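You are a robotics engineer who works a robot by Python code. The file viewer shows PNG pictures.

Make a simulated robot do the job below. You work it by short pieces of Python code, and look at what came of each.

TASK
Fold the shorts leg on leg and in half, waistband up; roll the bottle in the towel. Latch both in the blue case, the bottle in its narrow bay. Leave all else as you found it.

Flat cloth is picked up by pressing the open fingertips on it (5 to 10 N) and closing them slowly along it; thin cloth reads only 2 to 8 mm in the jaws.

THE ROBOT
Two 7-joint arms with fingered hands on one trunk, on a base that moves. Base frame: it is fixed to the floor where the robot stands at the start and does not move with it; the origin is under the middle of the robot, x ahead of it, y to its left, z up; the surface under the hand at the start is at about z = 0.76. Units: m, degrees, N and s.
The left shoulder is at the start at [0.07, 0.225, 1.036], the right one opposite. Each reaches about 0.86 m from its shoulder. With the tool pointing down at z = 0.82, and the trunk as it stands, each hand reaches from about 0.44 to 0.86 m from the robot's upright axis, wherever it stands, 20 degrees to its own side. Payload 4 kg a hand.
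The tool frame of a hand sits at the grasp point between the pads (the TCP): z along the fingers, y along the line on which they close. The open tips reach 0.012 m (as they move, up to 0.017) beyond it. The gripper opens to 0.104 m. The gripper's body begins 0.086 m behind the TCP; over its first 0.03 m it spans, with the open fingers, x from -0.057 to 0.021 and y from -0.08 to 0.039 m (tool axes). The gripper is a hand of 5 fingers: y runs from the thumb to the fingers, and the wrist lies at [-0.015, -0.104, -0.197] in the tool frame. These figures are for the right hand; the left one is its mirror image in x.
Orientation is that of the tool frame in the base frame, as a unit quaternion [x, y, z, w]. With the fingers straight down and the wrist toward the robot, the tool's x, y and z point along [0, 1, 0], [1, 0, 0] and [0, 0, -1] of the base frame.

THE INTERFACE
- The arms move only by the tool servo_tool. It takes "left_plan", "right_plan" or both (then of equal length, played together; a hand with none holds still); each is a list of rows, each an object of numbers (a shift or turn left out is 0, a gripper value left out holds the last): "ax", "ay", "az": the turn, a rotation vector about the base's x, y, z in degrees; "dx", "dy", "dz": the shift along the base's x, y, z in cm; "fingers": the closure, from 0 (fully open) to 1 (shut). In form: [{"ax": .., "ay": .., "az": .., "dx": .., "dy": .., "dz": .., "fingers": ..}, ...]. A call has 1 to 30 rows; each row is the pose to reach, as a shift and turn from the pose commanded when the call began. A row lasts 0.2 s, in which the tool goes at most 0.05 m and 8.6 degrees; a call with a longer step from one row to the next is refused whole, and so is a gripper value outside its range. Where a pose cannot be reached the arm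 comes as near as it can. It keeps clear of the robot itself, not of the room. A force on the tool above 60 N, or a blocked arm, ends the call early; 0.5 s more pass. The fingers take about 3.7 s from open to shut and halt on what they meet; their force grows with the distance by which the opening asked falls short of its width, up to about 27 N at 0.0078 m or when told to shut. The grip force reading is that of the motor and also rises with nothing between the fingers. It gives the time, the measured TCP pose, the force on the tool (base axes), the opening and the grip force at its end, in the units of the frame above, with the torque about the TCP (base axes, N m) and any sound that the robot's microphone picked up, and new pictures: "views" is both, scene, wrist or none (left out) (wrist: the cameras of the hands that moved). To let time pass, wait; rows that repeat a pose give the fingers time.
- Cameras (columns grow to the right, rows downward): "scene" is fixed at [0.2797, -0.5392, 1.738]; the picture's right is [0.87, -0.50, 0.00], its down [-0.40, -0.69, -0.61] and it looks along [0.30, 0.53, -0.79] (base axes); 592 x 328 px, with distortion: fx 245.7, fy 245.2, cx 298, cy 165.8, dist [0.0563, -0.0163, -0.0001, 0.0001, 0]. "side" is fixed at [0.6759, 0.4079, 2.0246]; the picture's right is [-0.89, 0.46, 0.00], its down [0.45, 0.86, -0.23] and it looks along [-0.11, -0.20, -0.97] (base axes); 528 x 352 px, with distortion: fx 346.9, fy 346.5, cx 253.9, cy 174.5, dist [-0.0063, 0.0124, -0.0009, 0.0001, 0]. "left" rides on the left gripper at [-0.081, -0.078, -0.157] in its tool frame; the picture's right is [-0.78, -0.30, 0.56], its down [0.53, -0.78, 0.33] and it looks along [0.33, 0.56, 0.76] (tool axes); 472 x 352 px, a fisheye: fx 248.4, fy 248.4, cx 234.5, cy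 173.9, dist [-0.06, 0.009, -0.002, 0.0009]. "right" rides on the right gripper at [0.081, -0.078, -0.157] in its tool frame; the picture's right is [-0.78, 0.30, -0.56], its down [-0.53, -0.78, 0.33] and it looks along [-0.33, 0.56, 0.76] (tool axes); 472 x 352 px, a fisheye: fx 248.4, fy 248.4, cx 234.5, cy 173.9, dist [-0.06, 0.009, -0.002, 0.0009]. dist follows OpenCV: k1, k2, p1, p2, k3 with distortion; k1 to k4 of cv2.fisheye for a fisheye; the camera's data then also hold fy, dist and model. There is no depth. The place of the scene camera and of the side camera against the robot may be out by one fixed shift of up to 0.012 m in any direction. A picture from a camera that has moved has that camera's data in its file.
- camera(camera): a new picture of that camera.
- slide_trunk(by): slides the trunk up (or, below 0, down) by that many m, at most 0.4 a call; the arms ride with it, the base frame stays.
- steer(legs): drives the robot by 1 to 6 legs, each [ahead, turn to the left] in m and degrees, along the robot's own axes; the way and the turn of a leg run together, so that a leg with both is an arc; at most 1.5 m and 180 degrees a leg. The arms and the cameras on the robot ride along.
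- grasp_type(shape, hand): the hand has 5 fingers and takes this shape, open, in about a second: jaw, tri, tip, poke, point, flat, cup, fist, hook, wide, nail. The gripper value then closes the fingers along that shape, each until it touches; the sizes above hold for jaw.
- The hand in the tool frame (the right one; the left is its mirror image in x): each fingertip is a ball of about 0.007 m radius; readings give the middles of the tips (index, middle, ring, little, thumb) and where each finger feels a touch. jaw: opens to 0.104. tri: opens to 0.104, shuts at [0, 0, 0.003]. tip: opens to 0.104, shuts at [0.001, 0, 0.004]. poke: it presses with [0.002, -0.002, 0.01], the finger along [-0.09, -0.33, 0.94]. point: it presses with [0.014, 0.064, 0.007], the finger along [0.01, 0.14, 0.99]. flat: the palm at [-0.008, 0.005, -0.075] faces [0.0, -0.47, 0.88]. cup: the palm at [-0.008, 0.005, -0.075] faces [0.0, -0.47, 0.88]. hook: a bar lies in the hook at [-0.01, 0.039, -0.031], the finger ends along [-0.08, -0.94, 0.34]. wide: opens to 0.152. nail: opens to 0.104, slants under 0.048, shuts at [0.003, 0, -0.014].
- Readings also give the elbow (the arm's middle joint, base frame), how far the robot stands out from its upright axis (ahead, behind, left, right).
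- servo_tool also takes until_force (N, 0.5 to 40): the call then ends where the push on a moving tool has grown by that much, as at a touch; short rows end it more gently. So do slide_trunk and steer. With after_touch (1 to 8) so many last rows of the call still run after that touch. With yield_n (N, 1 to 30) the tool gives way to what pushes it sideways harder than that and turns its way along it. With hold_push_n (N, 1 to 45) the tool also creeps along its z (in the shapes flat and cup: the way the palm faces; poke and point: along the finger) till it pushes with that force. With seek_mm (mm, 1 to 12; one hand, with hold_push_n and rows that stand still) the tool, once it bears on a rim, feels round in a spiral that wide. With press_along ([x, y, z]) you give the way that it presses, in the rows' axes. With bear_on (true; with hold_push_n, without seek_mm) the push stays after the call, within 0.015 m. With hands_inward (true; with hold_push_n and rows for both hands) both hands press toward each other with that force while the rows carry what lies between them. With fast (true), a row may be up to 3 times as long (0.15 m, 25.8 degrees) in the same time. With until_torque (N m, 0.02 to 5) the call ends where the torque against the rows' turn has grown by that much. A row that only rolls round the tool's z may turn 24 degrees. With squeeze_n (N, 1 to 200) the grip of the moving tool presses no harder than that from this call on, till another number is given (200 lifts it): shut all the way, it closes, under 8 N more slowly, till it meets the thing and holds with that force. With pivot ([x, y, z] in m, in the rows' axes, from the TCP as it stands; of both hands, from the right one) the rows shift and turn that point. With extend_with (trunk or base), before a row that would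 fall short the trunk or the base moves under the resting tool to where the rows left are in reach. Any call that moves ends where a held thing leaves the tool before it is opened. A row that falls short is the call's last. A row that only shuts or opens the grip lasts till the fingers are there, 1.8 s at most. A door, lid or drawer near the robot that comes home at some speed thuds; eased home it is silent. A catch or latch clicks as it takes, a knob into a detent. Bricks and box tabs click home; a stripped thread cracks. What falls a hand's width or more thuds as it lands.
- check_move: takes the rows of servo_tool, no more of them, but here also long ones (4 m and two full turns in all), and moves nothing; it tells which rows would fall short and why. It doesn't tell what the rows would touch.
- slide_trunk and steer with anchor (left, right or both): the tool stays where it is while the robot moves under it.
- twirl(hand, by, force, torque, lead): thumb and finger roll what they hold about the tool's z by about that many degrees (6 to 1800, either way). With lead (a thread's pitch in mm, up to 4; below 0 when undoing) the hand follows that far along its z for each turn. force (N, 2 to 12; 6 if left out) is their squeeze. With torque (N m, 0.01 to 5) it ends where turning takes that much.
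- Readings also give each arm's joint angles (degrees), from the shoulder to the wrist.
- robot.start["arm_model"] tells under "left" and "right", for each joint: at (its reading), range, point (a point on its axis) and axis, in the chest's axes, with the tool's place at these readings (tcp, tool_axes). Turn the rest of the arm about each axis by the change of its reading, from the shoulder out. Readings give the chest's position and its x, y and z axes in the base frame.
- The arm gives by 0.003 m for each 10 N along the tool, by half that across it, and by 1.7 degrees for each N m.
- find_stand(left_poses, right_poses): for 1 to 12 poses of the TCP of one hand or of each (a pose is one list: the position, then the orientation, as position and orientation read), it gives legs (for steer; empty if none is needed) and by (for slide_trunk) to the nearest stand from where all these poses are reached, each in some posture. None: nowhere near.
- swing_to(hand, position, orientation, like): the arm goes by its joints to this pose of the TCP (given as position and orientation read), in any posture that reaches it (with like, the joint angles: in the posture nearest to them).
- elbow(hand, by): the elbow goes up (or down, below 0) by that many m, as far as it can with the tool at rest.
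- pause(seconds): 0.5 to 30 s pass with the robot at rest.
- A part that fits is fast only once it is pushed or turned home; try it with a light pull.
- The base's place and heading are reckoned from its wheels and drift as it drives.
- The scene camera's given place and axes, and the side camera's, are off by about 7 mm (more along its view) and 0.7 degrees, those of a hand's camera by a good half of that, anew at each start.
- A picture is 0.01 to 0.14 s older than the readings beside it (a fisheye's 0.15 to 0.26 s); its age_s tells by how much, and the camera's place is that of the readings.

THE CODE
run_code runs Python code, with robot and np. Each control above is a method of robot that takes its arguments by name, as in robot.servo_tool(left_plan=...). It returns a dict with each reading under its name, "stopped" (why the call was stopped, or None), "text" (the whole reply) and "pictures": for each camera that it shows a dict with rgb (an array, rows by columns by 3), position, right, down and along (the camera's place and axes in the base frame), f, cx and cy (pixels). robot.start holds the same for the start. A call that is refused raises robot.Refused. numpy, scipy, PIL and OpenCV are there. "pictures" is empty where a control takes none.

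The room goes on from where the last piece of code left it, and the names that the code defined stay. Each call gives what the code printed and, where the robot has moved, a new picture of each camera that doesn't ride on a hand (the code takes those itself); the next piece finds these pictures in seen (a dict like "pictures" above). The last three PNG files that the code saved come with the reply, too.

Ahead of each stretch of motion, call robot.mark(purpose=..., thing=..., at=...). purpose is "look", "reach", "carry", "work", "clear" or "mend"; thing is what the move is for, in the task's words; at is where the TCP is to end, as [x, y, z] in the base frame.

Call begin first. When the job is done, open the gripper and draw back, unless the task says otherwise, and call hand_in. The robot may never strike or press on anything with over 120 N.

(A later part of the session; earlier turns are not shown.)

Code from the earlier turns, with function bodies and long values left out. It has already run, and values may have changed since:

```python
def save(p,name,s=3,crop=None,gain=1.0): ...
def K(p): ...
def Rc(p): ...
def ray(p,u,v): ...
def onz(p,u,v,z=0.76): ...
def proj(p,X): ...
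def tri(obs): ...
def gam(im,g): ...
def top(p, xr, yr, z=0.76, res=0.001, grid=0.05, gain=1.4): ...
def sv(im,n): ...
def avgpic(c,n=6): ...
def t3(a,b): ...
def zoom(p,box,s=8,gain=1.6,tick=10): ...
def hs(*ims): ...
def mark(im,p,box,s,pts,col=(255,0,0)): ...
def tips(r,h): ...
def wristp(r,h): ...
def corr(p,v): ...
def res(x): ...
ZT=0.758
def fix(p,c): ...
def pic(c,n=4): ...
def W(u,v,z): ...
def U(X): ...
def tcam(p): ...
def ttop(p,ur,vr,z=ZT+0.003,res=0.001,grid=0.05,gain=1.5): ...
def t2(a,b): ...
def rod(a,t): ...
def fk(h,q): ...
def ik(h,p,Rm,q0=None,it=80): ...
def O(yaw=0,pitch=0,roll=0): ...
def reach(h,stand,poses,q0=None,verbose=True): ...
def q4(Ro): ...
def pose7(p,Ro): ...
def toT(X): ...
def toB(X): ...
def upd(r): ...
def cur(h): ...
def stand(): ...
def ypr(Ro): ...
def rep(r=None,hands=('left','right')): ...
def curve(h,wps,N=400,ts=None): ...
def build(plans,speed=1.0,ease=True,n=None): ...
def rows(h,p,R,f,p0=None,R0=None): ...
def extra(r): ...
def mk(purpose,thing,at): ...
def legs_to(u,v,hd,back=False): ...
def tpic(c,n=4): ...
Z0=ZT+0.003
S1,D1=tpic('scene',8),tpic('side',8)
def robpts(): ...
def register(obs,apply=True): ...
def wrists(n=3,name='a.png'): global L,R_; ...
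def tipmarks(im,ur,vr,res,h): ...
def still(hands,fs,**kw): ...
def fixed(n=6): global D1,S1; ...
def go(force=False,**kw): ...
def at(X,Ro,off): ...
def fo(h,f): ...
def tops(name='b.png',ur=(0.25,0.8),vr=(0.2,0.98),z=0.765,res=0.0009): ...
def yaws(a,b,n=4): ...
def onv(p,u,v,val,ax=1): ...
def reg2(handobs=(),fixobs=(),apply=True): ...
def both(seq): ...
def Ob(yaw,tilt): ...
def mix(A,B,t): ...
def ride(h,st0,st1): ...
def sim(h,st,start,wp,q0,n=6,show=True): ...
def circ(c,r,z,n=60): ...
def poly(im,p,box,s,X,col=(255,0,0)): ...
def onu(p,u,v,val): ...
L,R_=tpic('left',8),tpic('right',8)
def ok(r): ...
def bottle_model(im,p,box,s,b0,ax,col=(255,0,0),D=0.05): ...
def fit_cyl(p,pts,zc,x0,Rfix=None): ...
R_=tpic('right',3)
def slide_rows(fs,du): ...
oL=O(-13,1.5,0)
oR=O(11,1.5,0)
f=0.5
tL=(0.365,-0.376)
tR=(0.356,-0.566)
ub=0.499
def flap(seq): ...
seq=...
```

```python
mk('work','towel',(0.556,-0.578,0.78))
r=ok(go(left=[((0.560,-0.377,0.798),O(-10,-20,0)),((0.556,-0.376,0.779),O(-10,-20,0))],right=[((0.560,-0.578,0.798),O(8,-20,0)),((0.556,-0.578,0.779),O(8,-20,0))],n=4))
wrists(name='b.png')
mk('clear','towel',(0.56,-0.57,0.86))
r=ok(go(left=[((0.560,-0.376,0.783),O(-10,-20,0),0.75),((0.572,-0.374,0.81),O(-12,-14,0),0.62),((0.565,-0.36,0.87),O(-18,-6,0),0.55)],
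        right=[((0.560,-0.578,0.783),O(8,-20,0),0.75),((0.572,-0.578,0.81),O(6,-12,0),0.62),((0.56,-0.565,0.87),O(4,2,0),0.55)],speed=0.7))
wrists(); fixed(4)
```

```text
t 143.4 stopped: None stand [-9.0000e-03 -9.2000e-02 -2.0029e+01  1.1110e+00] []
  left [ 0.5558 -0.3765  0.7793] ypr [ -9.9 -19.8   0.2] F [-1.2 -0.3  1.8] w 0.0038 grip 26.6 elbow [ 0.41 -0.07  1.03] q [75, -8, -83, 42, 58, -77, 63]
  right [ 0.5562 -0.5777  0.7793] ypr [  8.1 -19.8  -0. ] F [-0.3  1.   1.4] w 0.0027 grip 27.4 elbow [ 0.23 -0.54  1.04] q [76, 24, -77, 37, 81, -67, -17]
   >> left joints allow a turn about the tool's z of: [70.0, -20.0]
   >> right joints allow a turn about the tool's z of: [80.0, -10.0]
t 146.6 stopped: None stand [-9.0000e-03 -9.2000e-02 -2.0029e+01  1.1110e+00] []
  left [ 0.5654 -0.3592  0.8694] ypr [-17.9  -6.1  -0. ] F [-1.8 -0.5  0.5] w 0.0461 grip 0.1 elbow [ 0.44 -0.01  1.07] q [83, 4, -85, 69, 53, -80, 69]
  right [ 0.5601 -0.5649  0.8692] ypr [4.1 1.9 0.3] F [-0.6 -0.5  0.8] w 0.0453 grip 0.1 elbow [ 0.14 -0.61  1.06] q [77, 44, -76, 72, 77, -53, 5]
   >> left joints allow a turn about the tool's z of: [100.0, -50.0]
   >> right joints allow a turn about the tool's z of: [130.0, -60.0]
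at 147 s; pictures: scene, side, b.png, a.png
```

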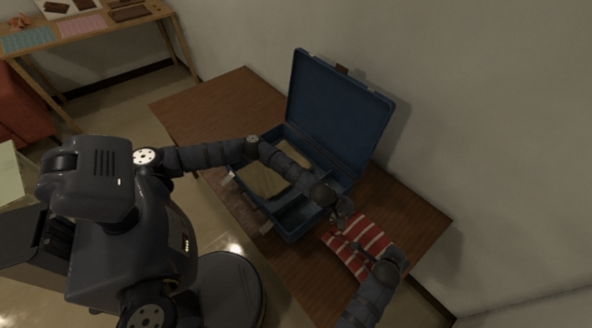

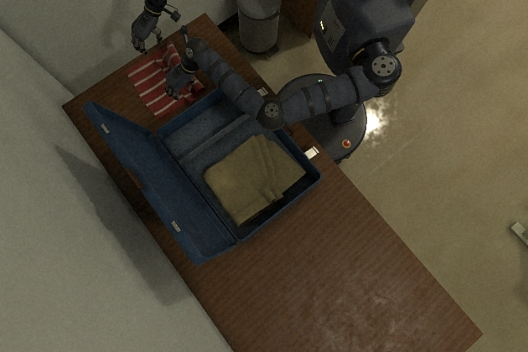

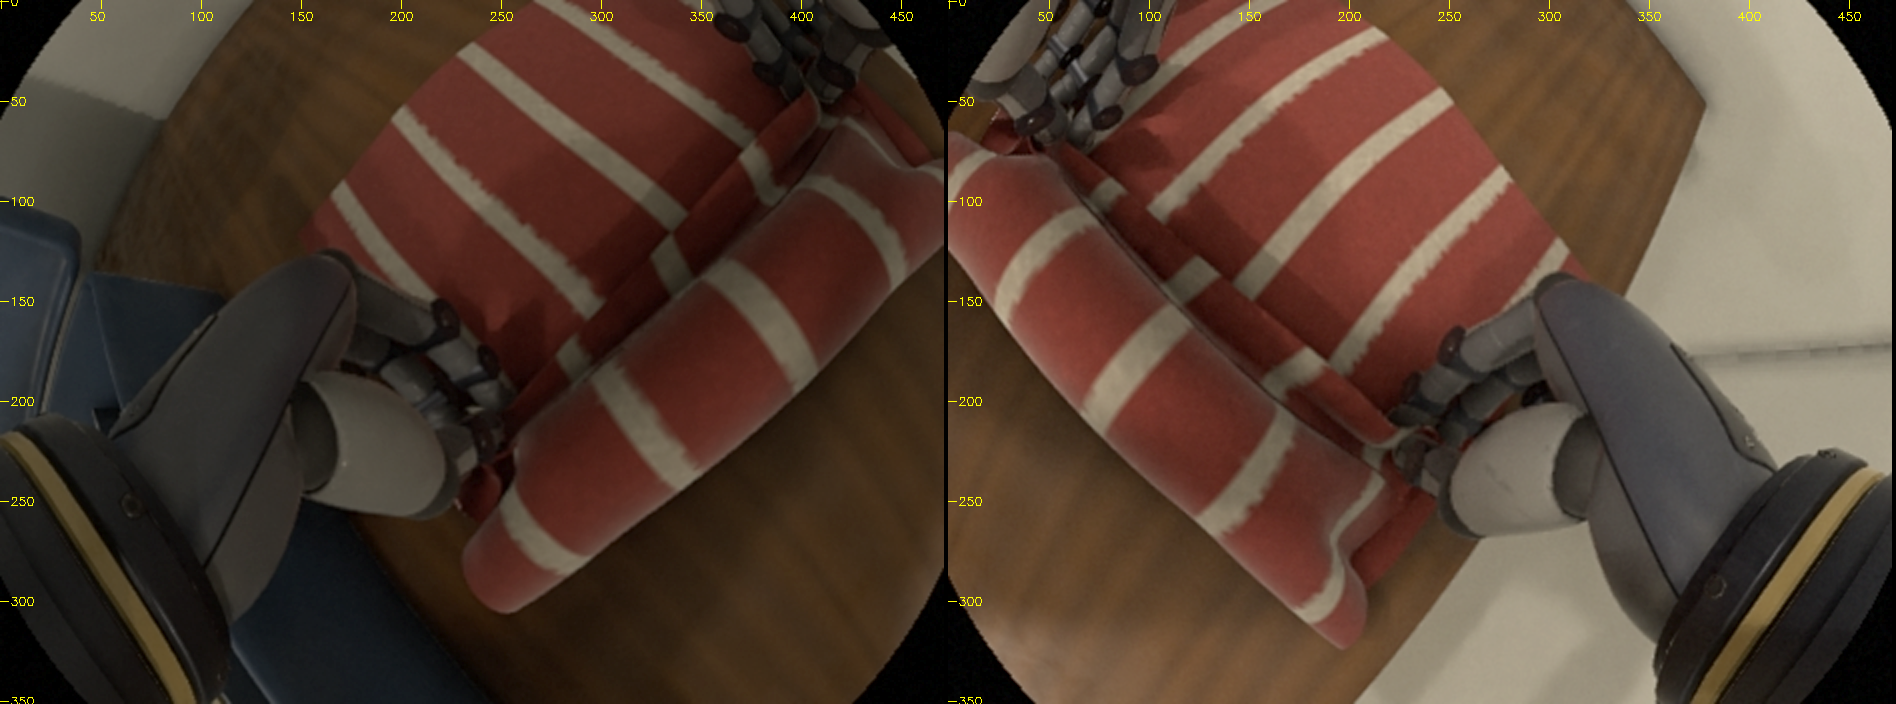

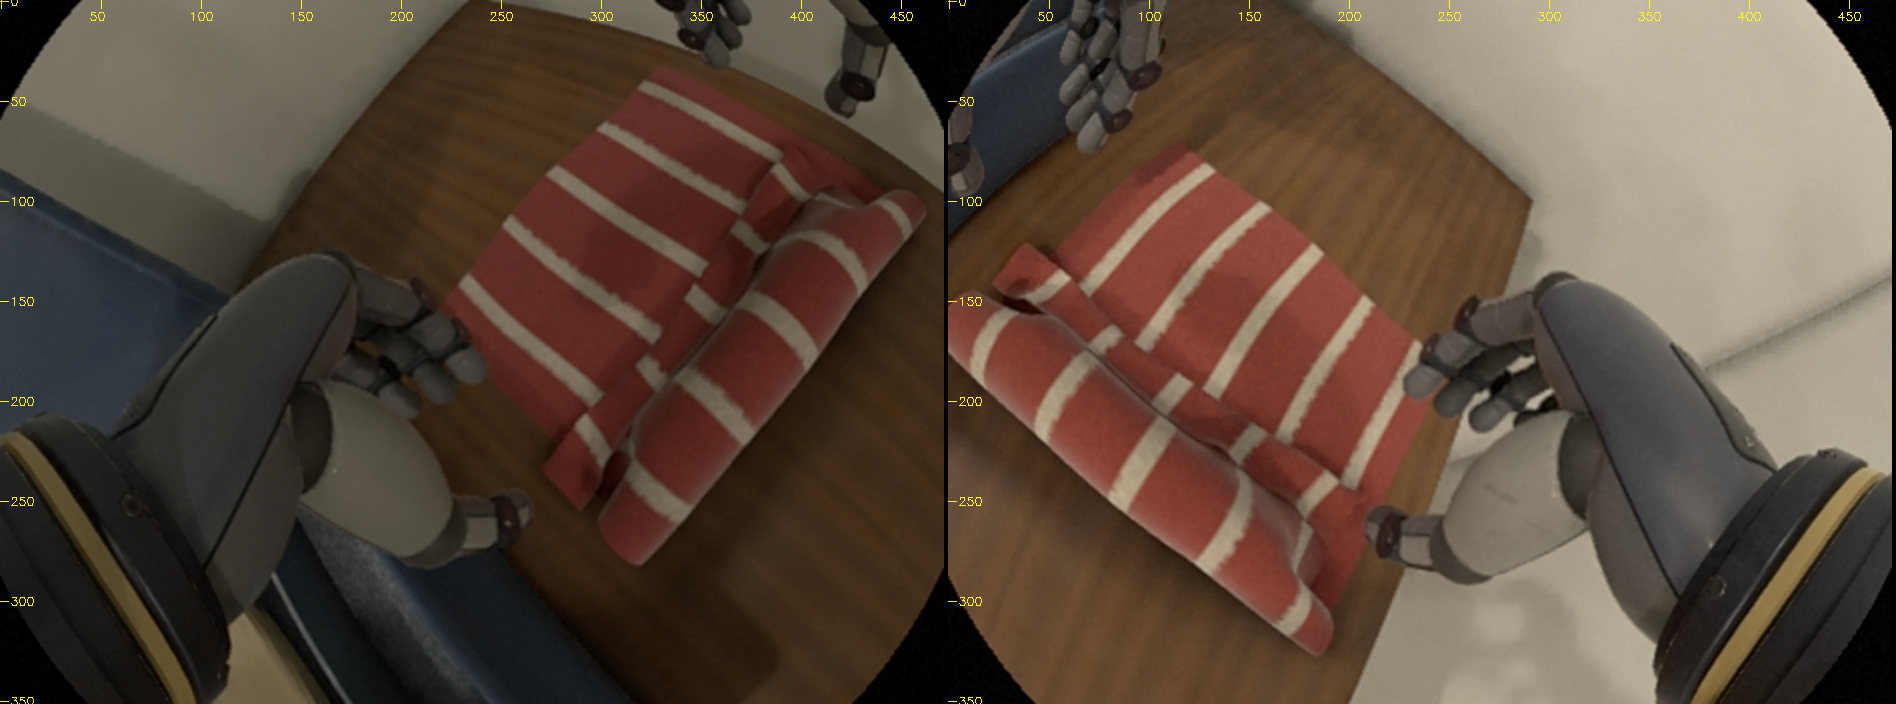

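```python
ur,vr=(0.42,0.76),(-0.66,-0.28)
sv(hs(*[top(p,ur,vr,0.79,0.0006,0.02) for p in (S1,L,R_)]),'a.png')
print('top stripes',tri([(L,352,198),(R_,56,197)]),tri([(L,390,160),(R_,97,229)]))
print('hem ends',tri([(L,346,143),(R_,119,187)]),tri([(L,322,179),(R_,84,164)]),tri([(L,369,112),(R_,153,214)]))
print('hem back',tri([(L,360,158),(R_,104,206)]),tri([(L,329,193),(R_,72,173)]))
fit_cyl(R_,[(25,198),(60,230),(100,264),(130,286),(75,176),(100,207),(135,228)],lambda r:ZT+r,[0.51,0,0.028,-0.46]);
sv(zoom(R_,(0,90,240,340),4,1.2,20),'b.png')
```

```text
top stripes (array([ 0.5181, -0.4307,  0.7994]), [0.0044, 0.0044]) (array([ 0.5136, -0.4806,  0.8081]), [0.0005, 0.0005])
hem ends (array([ 0.57  , -0.4744,  0.7762]), [0.0001, 0.0001]) (array([ 0.5671, -0.4267,  0.7718]), [0.0001, 0.0001]) (array([ 0.5687, -0.5211,  0.7769]), [0.0008, 0.0008])
hem back (array([ 0.547 , -0.4722,  0.768 ]), [0.0017, 0.0017]) (array([ 0.5523, -0.4204,  0.7651]), [0.0, 0.0])
u 0.5164 at v -0.460, yaw -2.9, R 0.0252 [ 1.2 -1.3 -0.5  0.5  2.5 -4.   1.5]
at 147 s; pictures: a.png, b.png
```

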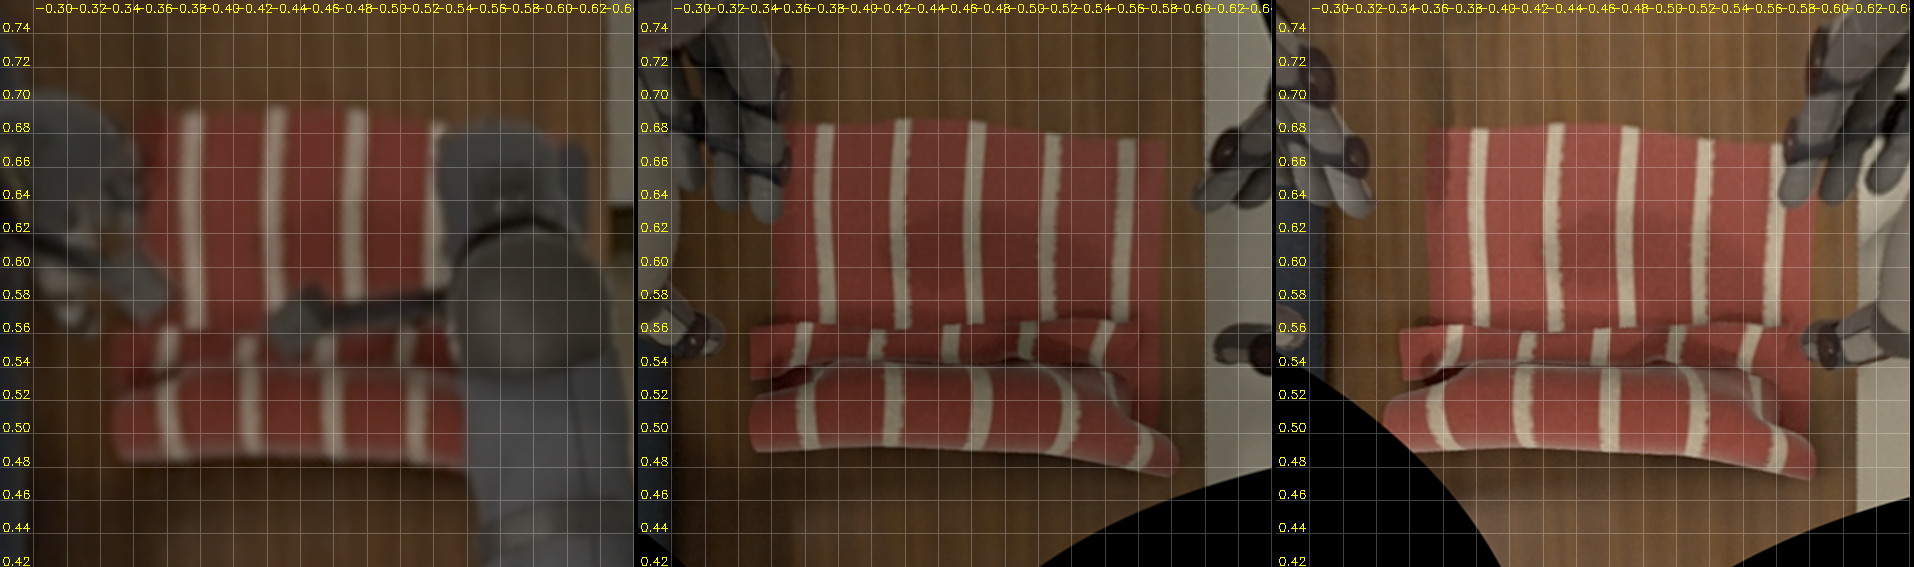

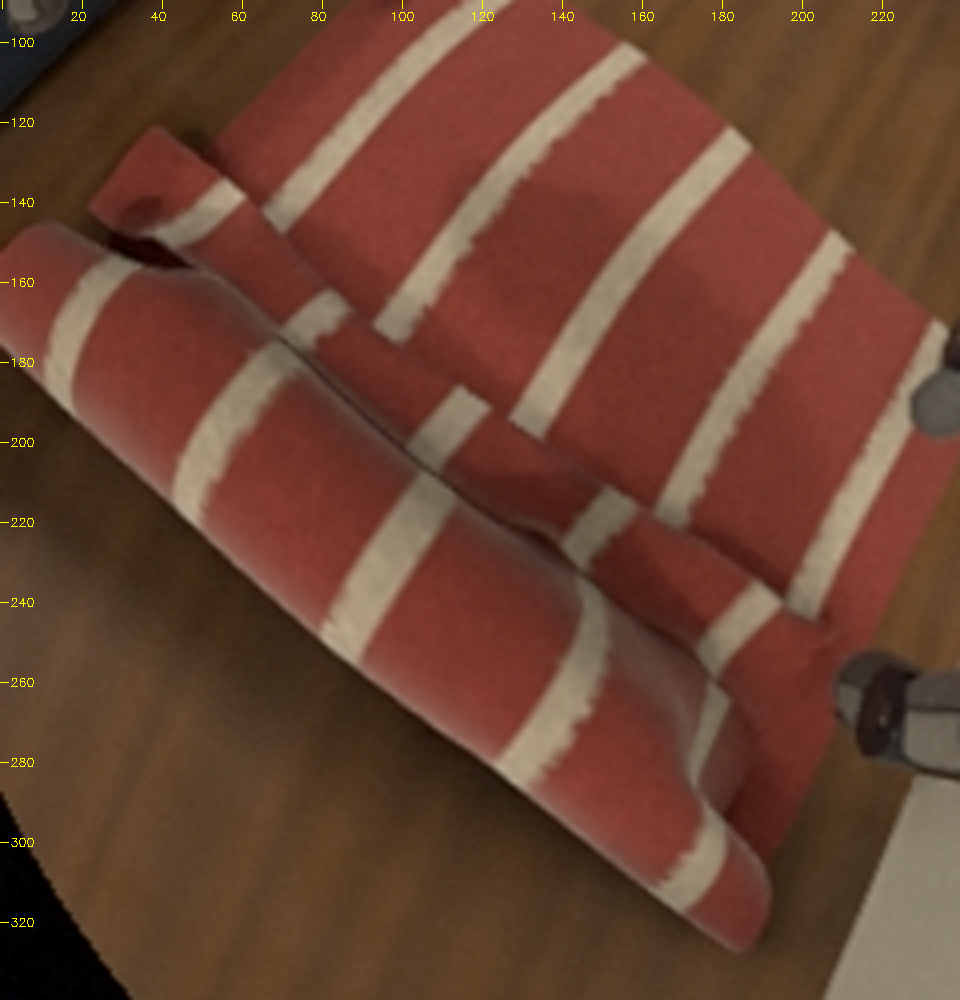

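```python
mk('reach','bottle in the towel',(0.512,-0.452,0.84))
r=ok(go(left=[((0.54,-0.30,0.94),O(-25,0,0),0.55),((0.467,-0.04,0.975),O(-35,0,0),0.55)],right=[((0.535,-0.52,0.868),O(2,8),0.4),((0.503,-0.452,0.84),O(-2,20),0.25)],speed=0.9))
r=ok(upd(robot.steer(legs=[[0,20]],anchor='right'))); rep(r); extra(r)
R_=tpic('right',5); fixed(4)
sv(hs(zoom(R_,(0,0,472,352),2,1.2,50),top(R_,ur,vr,0.786,0.0006,0.02)),'a.png')
```

```text
t 149.2 stopped: None stand [-9.0000e-03 -9.2000e-02 -2.0029e+01  1.1110e+00] []
  left [ 0.466  -0.0406  0.9752] ypr [-35.1   0.1  -0.1] F [-0.2 -0.2  1.5] w 0.0461 grip 0.2 elbow [0.36 0.34 1.11] q [88, 69, -73, 137, 71, -78, 54]
  right [ 0.5031 -0.4516  0.8408] ypr [-2.2 20.2 -0.2] F [-0.9 -2.4  0.6] w 0.0786 grip 0.1 elbow [ 0.07 -0.63  1.01] q [60, 52, -74, 110, 25, -47, 57]
   >> left joints allow a turn about the tool's z of: [220.0, -140.0]
   >> right joints allow a turn about the tool's z of: [90.0, -30.0]
t 152.9 stopped: None stand [-0.009 -0.09   0.471  1.111] []
  left [0.4196 0.1204 0.9751] ypr [-14.8   0.   -0.2] F [-1.3  1.3  0.6] w 0.0461 grip 0.1 elbow [0.19 0.44 1.11] q [87, 69, -72, 137, 71, -78, 54]
  right [ 0.5042 -0.4508  0.8406] ypr [-2.  19.9 -0.4] F [-1.  -1.   1.2] w 0.0786 grip 0.0 elbow [ 0.1  -0.64  1.08] q [47, 85, -70, 124, 15, -43, 78]
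at 153 s; pictures: scene, side, a.png
```

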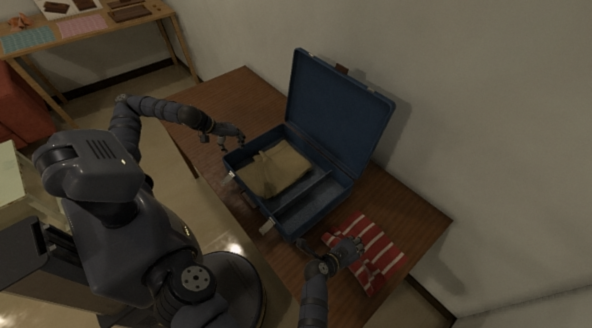

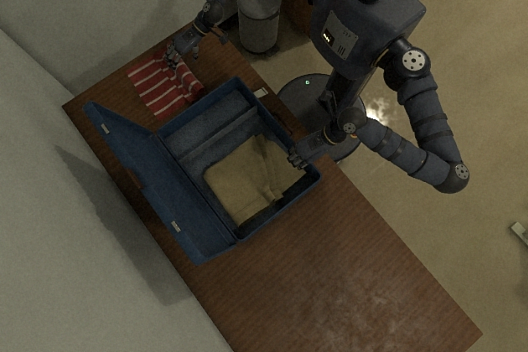

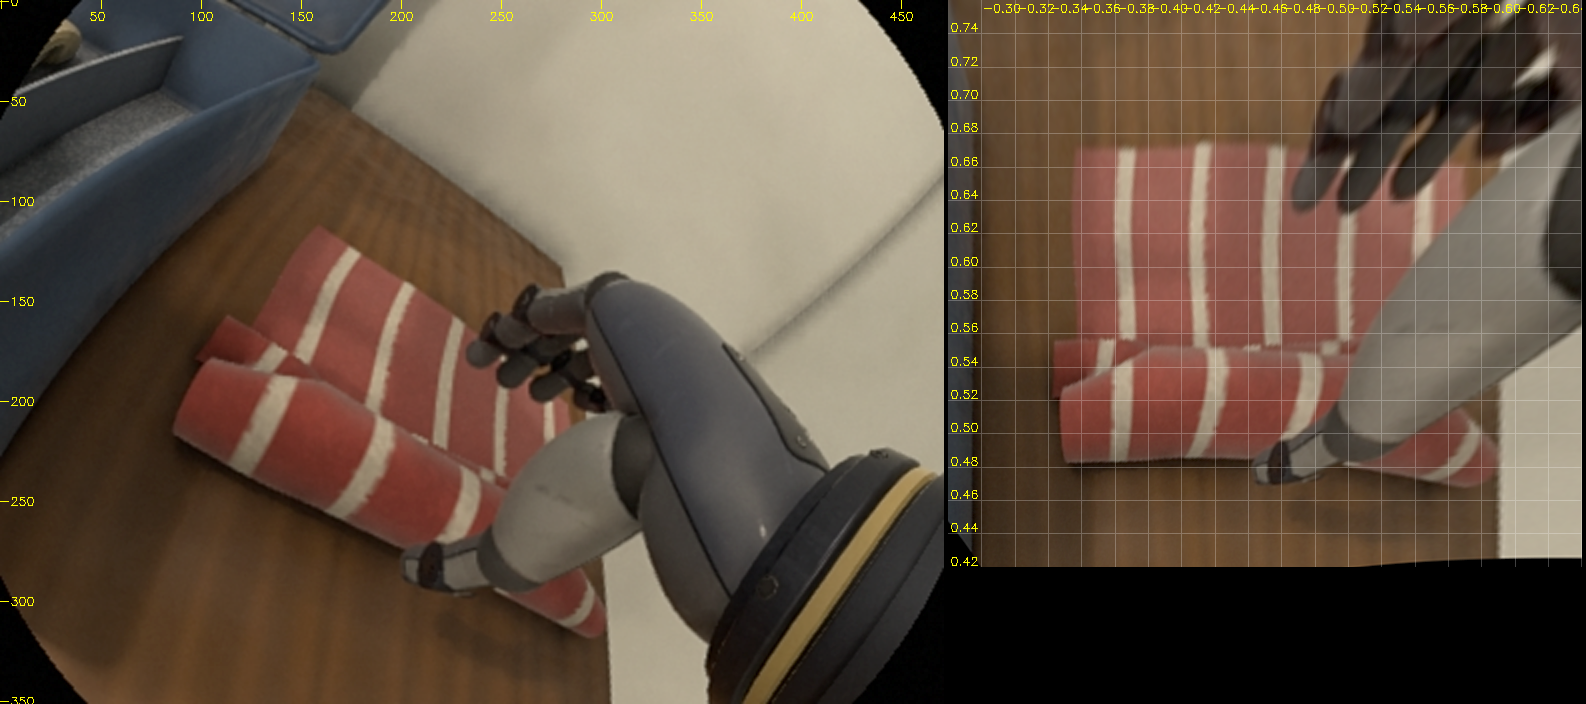

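```python
x=fit_cyl(R_,[(115,232),(140,245),(170,261),(198,273),(155,190),(180,203),(210,221),(232,232)],lambda r:ZT+r,[0.516,0,0.028,-0.452])
print([onz(R_,*uv,Z0).round(4)[:2].tolist() for uv in [(177,125),(204,141.5),(230,158)]],[onz(S1,*uv,Z0).round(4)[:2].tolist() for uv in []])
sv(top(S1,ur,vr,Z0,0.0006,0.02),'a.png')
```

```text
u 0.5156 at v -0.452, yaw 0.4, R 0.0260 [-0.  -0.6  0.5  0.1 -0.7  0.7 -0.3  0.4]
[[0.7095, -0.3908], [0.7141, -0.4419], [0.7176, -0.4945]] []
at 153 s; pictures: a.png
```

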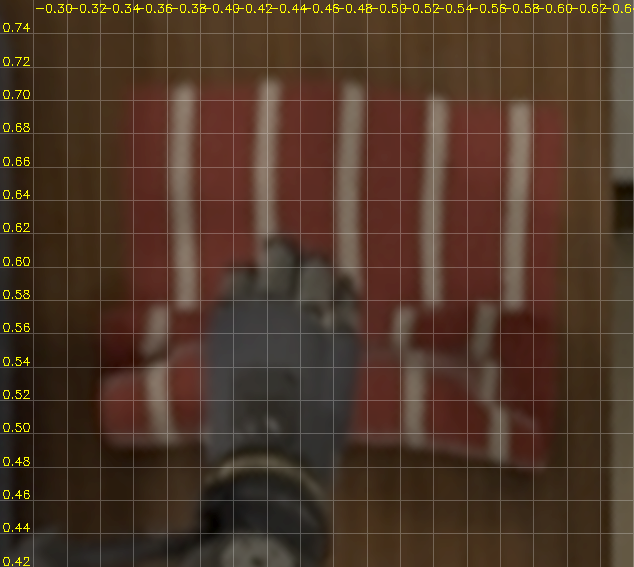

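```python
mk('reach','bottle in the towel',(0.5150,-0.455,0.788))
r=ok(go(right=[((0.511,-0.455,0.81),O(0,20),0.25),((0.5150,-0.455,0.788),O(0,20),0.27)],speed=0.5))
r=still(['right'],[0.38,0.48,1.0,1.0],squeeze_n=20)
print(r['right_fingertips'])
R_=tpic('right',3); sv(zoom(R_,(0,0,472,352),3,1.2,50),'a.png')
```

```text
t 154.2 stopped: None stand [-0.009 -0.09   0.371  1.111] [('right_touch', [None, None, None, None, [0.0036, -0.0501, 0.0116]])]
  right [ 0.5149 -0.4549  0.788 ] ypr [-0.1 20.2  0. ] F [-1.2 -0.4  2.2] w 0.0754 grip 0.1 elbow [ 0.12 -0.64  1.06] q [41, 80, -71, 117, 5, -37, 83]
   >> right joints allow a turn about the tool's z of: [130.0, -20.0]
t 158.3 stopped: None stand [-0.009 -0.09   0.371  1.111] [('right_touch', [[0.0062, 0.0106, 0.004], None, None, None, [0.0016, -0.0368, 0.002]])]
  right [ 0.5146 -0.4557  0.7905] ypr [-0.  20.1 -0.1] F [ 0.4 -2.2  5.3] w 0.0365 grip 20.4 elbow [ 0.12 -0.64  1.06] q [42, 81, -71, 117, 6, -37, 82]
   >> right joints allow a turn about the tool's z of: [130.0, -20.0]
[[0.0044, 0.0181, 0.0046], [-0.0112, 0.0159, 0.0046], [-0.0275, 0.0132, 0.0008], [-0.0416, 0.0098, -0.0122], [0.0023, -0.0436, 0.0027]]
at 159 s; pictures: scene, side, a.png
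```

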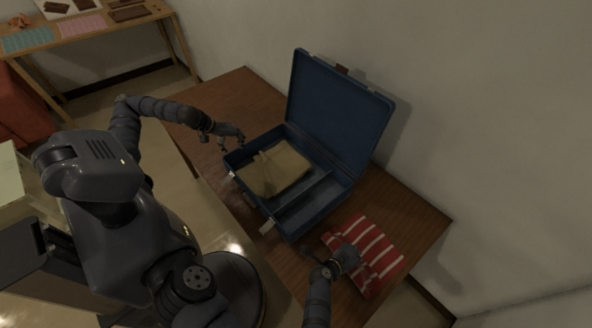

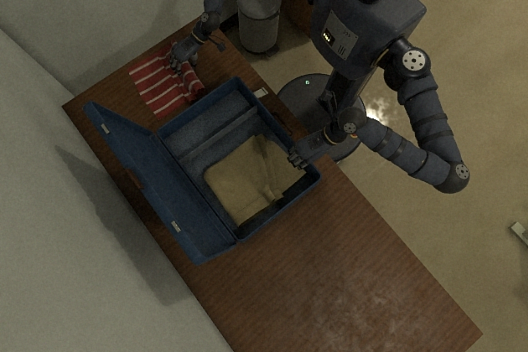

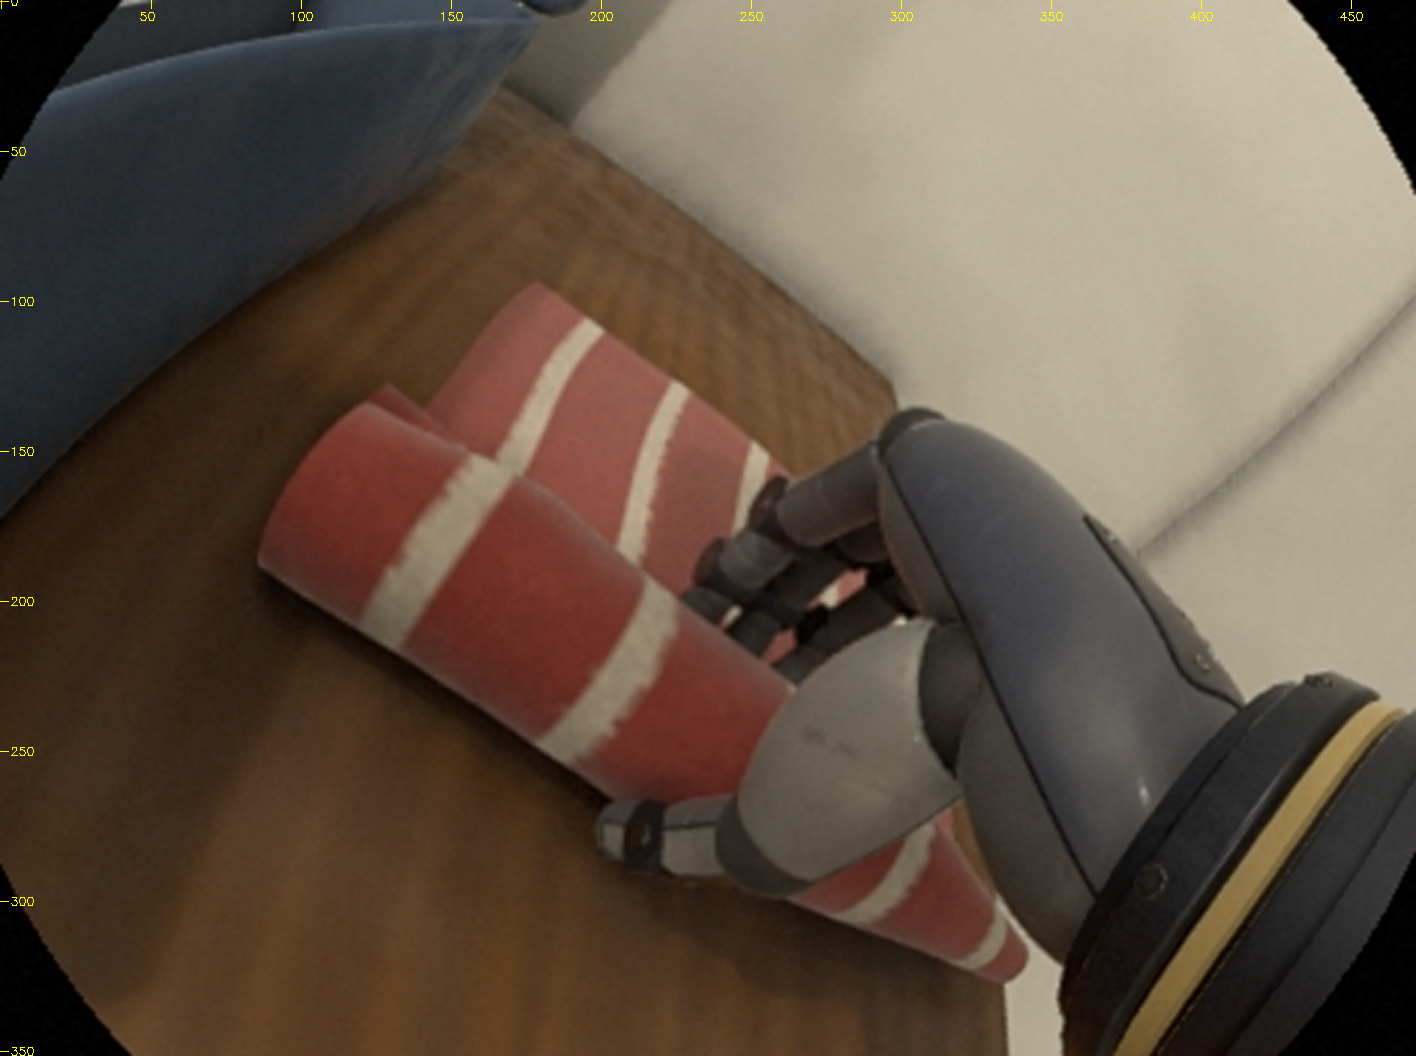

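```python
cb=np.array([0,-0.013,0.003])
def rollpose(u,z,p,v=-0.455,yaw=0): return (at((u,v,z),O(yaw,p),cb),O(yaw,p))
p,Ro=cur('right'); print(p+Ro.apply(cb))
mk('work','bottle in the towel',rollpose(0.56,0.792,-22)[0])
r=ok(go(right=[rollpose(0.508,0.808,12),rollpose(0.520,0.828,-2)],speed=0.5))
print(r['right_fingertips'])
R_=tpic('right',3); fixed(8)
sv(hs(zoom(R_,(0,0,472,352),2,1.2,50),zoom(D1,(120,20,215,125),7,1.6)),'a.png'); sv(zoom(S1,(310,205,415,305),9,1.6),'b.png')
```

```text
[ 0.50340571 -0.45572799  0.78321621]
t 160.5 stopped: None stand [-0.009 -0.09   0.371  1.111] [('heard', 'thud')]
  right [ 0.5334 -0.4538  0.8283] ypr [ 0.1 -2.   0. ] F [-1.  -0.9  1.1] w 0.0024 grip 19.8 elbow [ 0.17 -0.62  1.06] q [60, 73, -69, 107, 57, -57, 42]
   >> right joints allow a turn about the tool's z of: [150.0, -180.0]
   >> heard: thud
[[0.0042, -0.0006, 0.0031], [-0.0109, -0.0038, 0.0024], [-0.0267, 0.0075, -0.0011], [-0.0418, 0.0067, -0.0132], [-0.0005, -0.0136, 0.0014]]
at 161 s; pictures: scene, side, a.png, b.png
```

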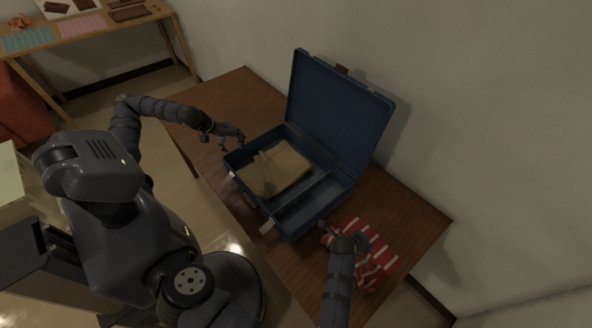

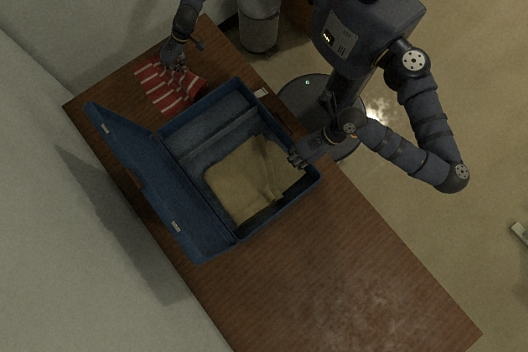

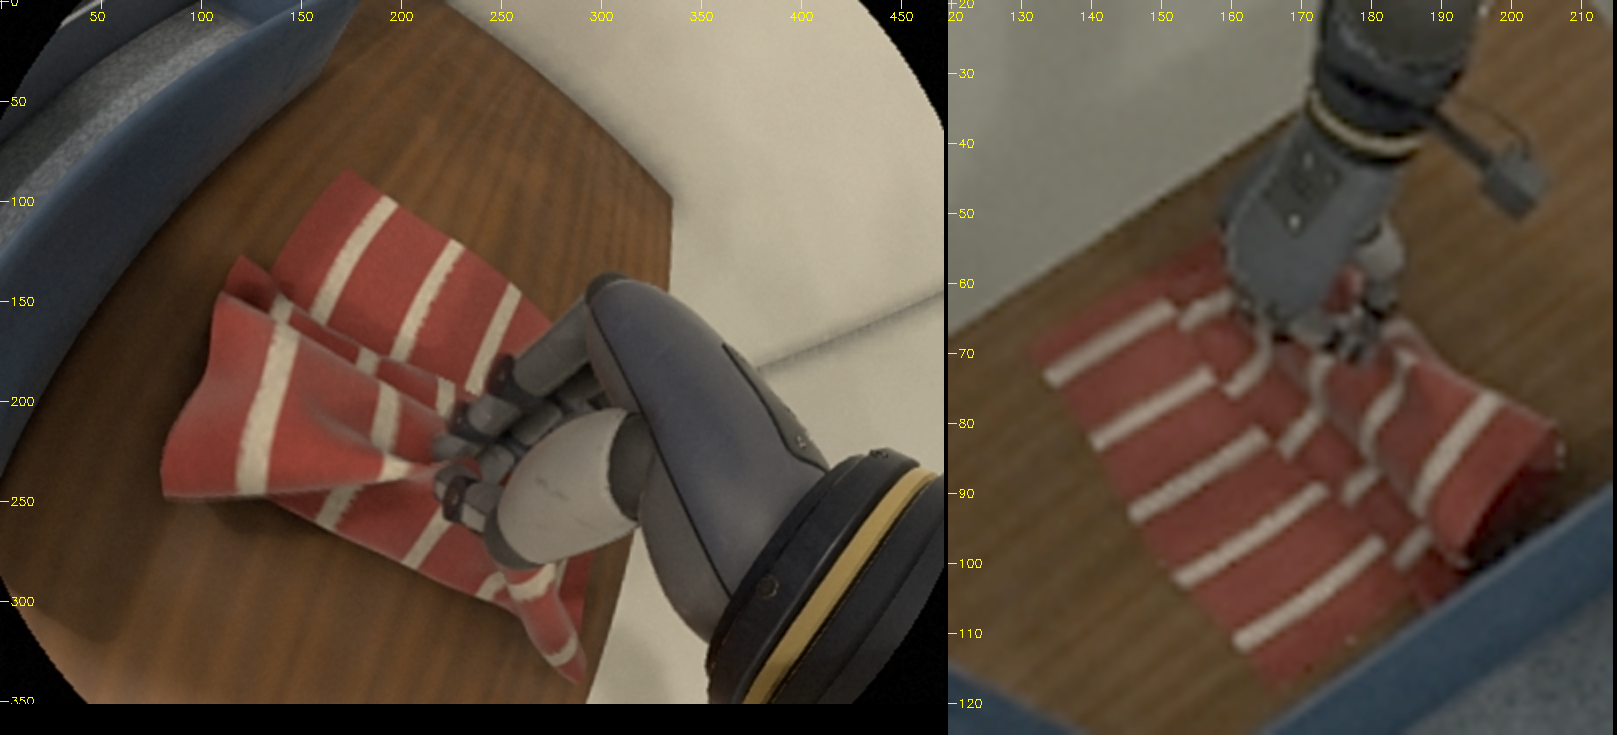

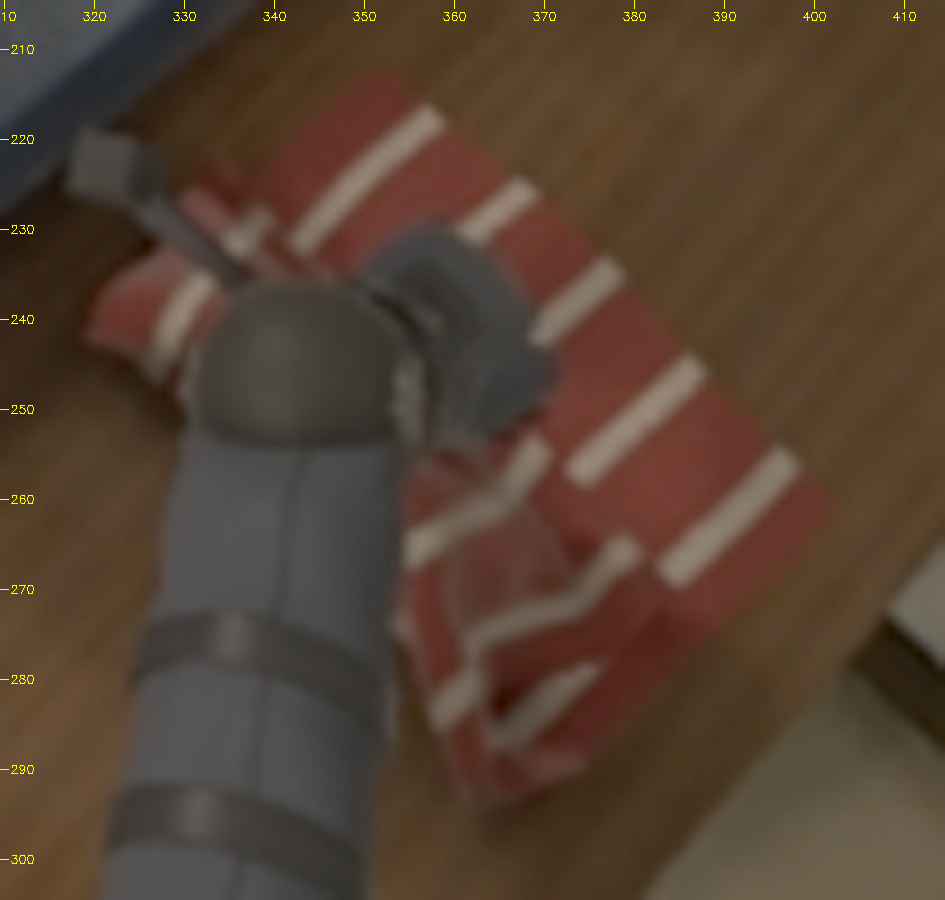

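```python
R_=tpic('right',10); L=tpic('left',6); fixed(16)
ur,vr=(0.42,0.76),(-0.66,-0.28)
sv(hs(*[top(p,ur,vr,0.78,0.0006,0.02) for p in (S1,D1,R_)]),'a.png')
sv(zoom(R_,(60,80,330,352),4,1.2,20),'b.png')
sv(zoom(L,(0,0,472,352),3,1.6,50),'c.png')
```

```text
at 161 s; pictures: a.png, b.png, c.png
```

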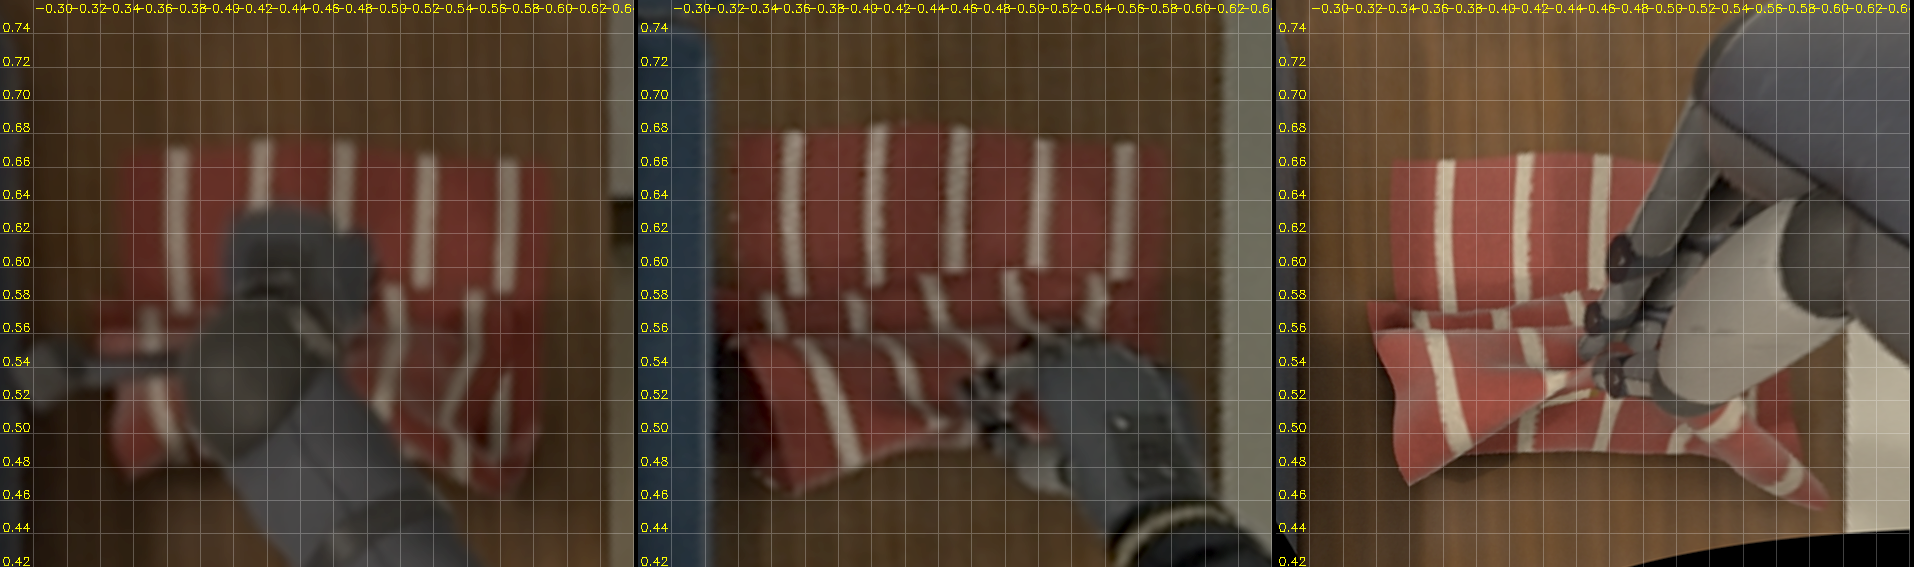

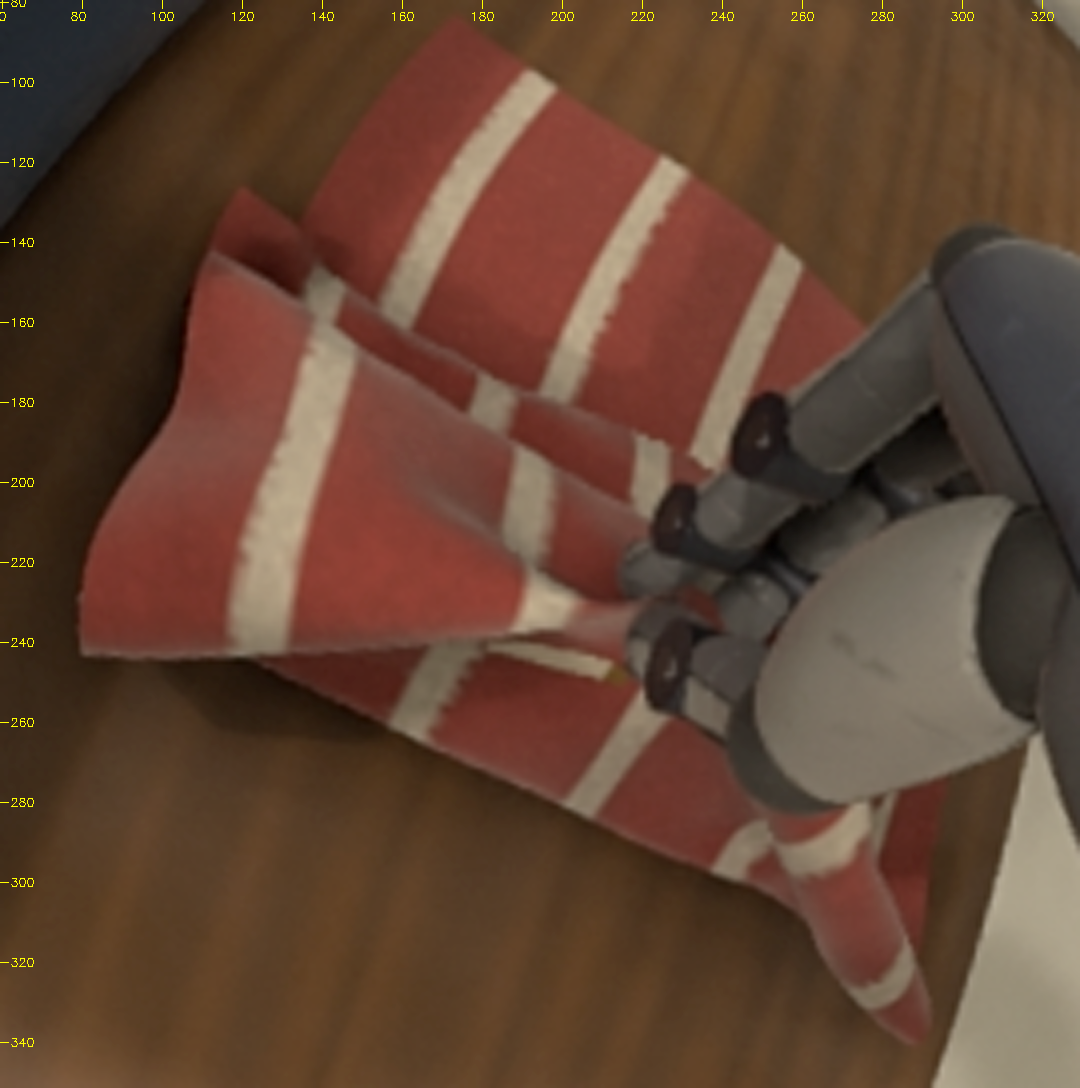

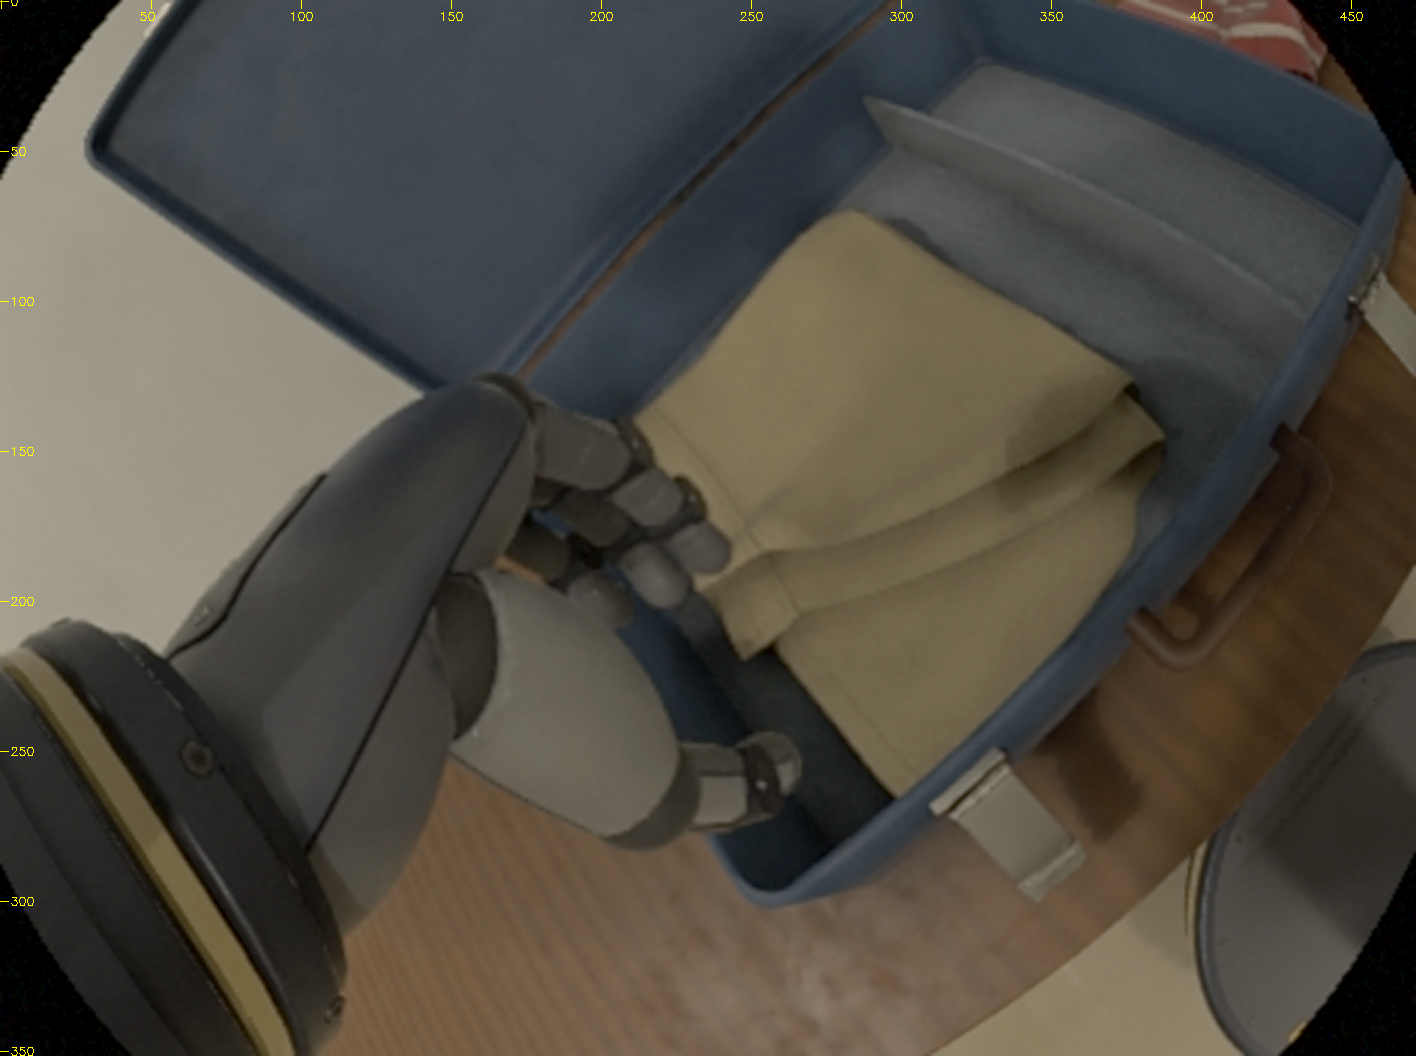

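```python
mk('mend','towel',(0.47,-0.455,0.86))
r=ok(go(right=[((0.512,-0.455,0.830),O(0,6)),((0.488,-0.455,0.817),O(0,14))],speed=0.45))
R_=tpic('right',3); im0=zoom(R_,(0,0,472,352),2,1.2,50)
r=ok(go(right=[((0.486,-0.455,0.822),O(0,15),0.72),((0.47,-0.455,0.865),O(0,22),0.55)],speed=0.7,squeeze_n=200))
R_=tpic('right',5); fixed(10)
sv(hs(im0,zoom(R_,(0,0,472,352),2,1.2,50)),'a.png')
sv(hs(*[top(p,ur,vr,0.78,0.0006,0.02) for p in (S1,D1,R_)]),'b.png')
```

```text
t 162.8 stopped: None stand [-0.009 -0.09   0.371  1.111] []
  right [ 0.4876 -0.4559  0.8167] ypr [-0.2 13.6  0.1] F [-0.1 -1.2  2. ] w 0.0 grip 20.2 elbow [ 0.1  -0.64  1.08] q [48, 85, -71, 123, 24, -40, 70]
   >> right joints allow a turn about the tool's z of: [120.0, -20.0]
t 165.8 stopped: None stand [-0.009 -0.09   0.371  1.111] []
  right [ 0.4702 -0.4552  0.8651] ypr [-0.2 22.1 -0. ] F [-0.8 -1.8  0.6] w 0.047 grip 0.1 elbow [ 0.07 -0.65  1.12] q [46, 94, -71, 131, 11, -39, 83]
   >> right joints allow a turn about the tool's z of: [110.0, -20.0]
at 166 s; pictures: scene, side, a.png, b.png
```

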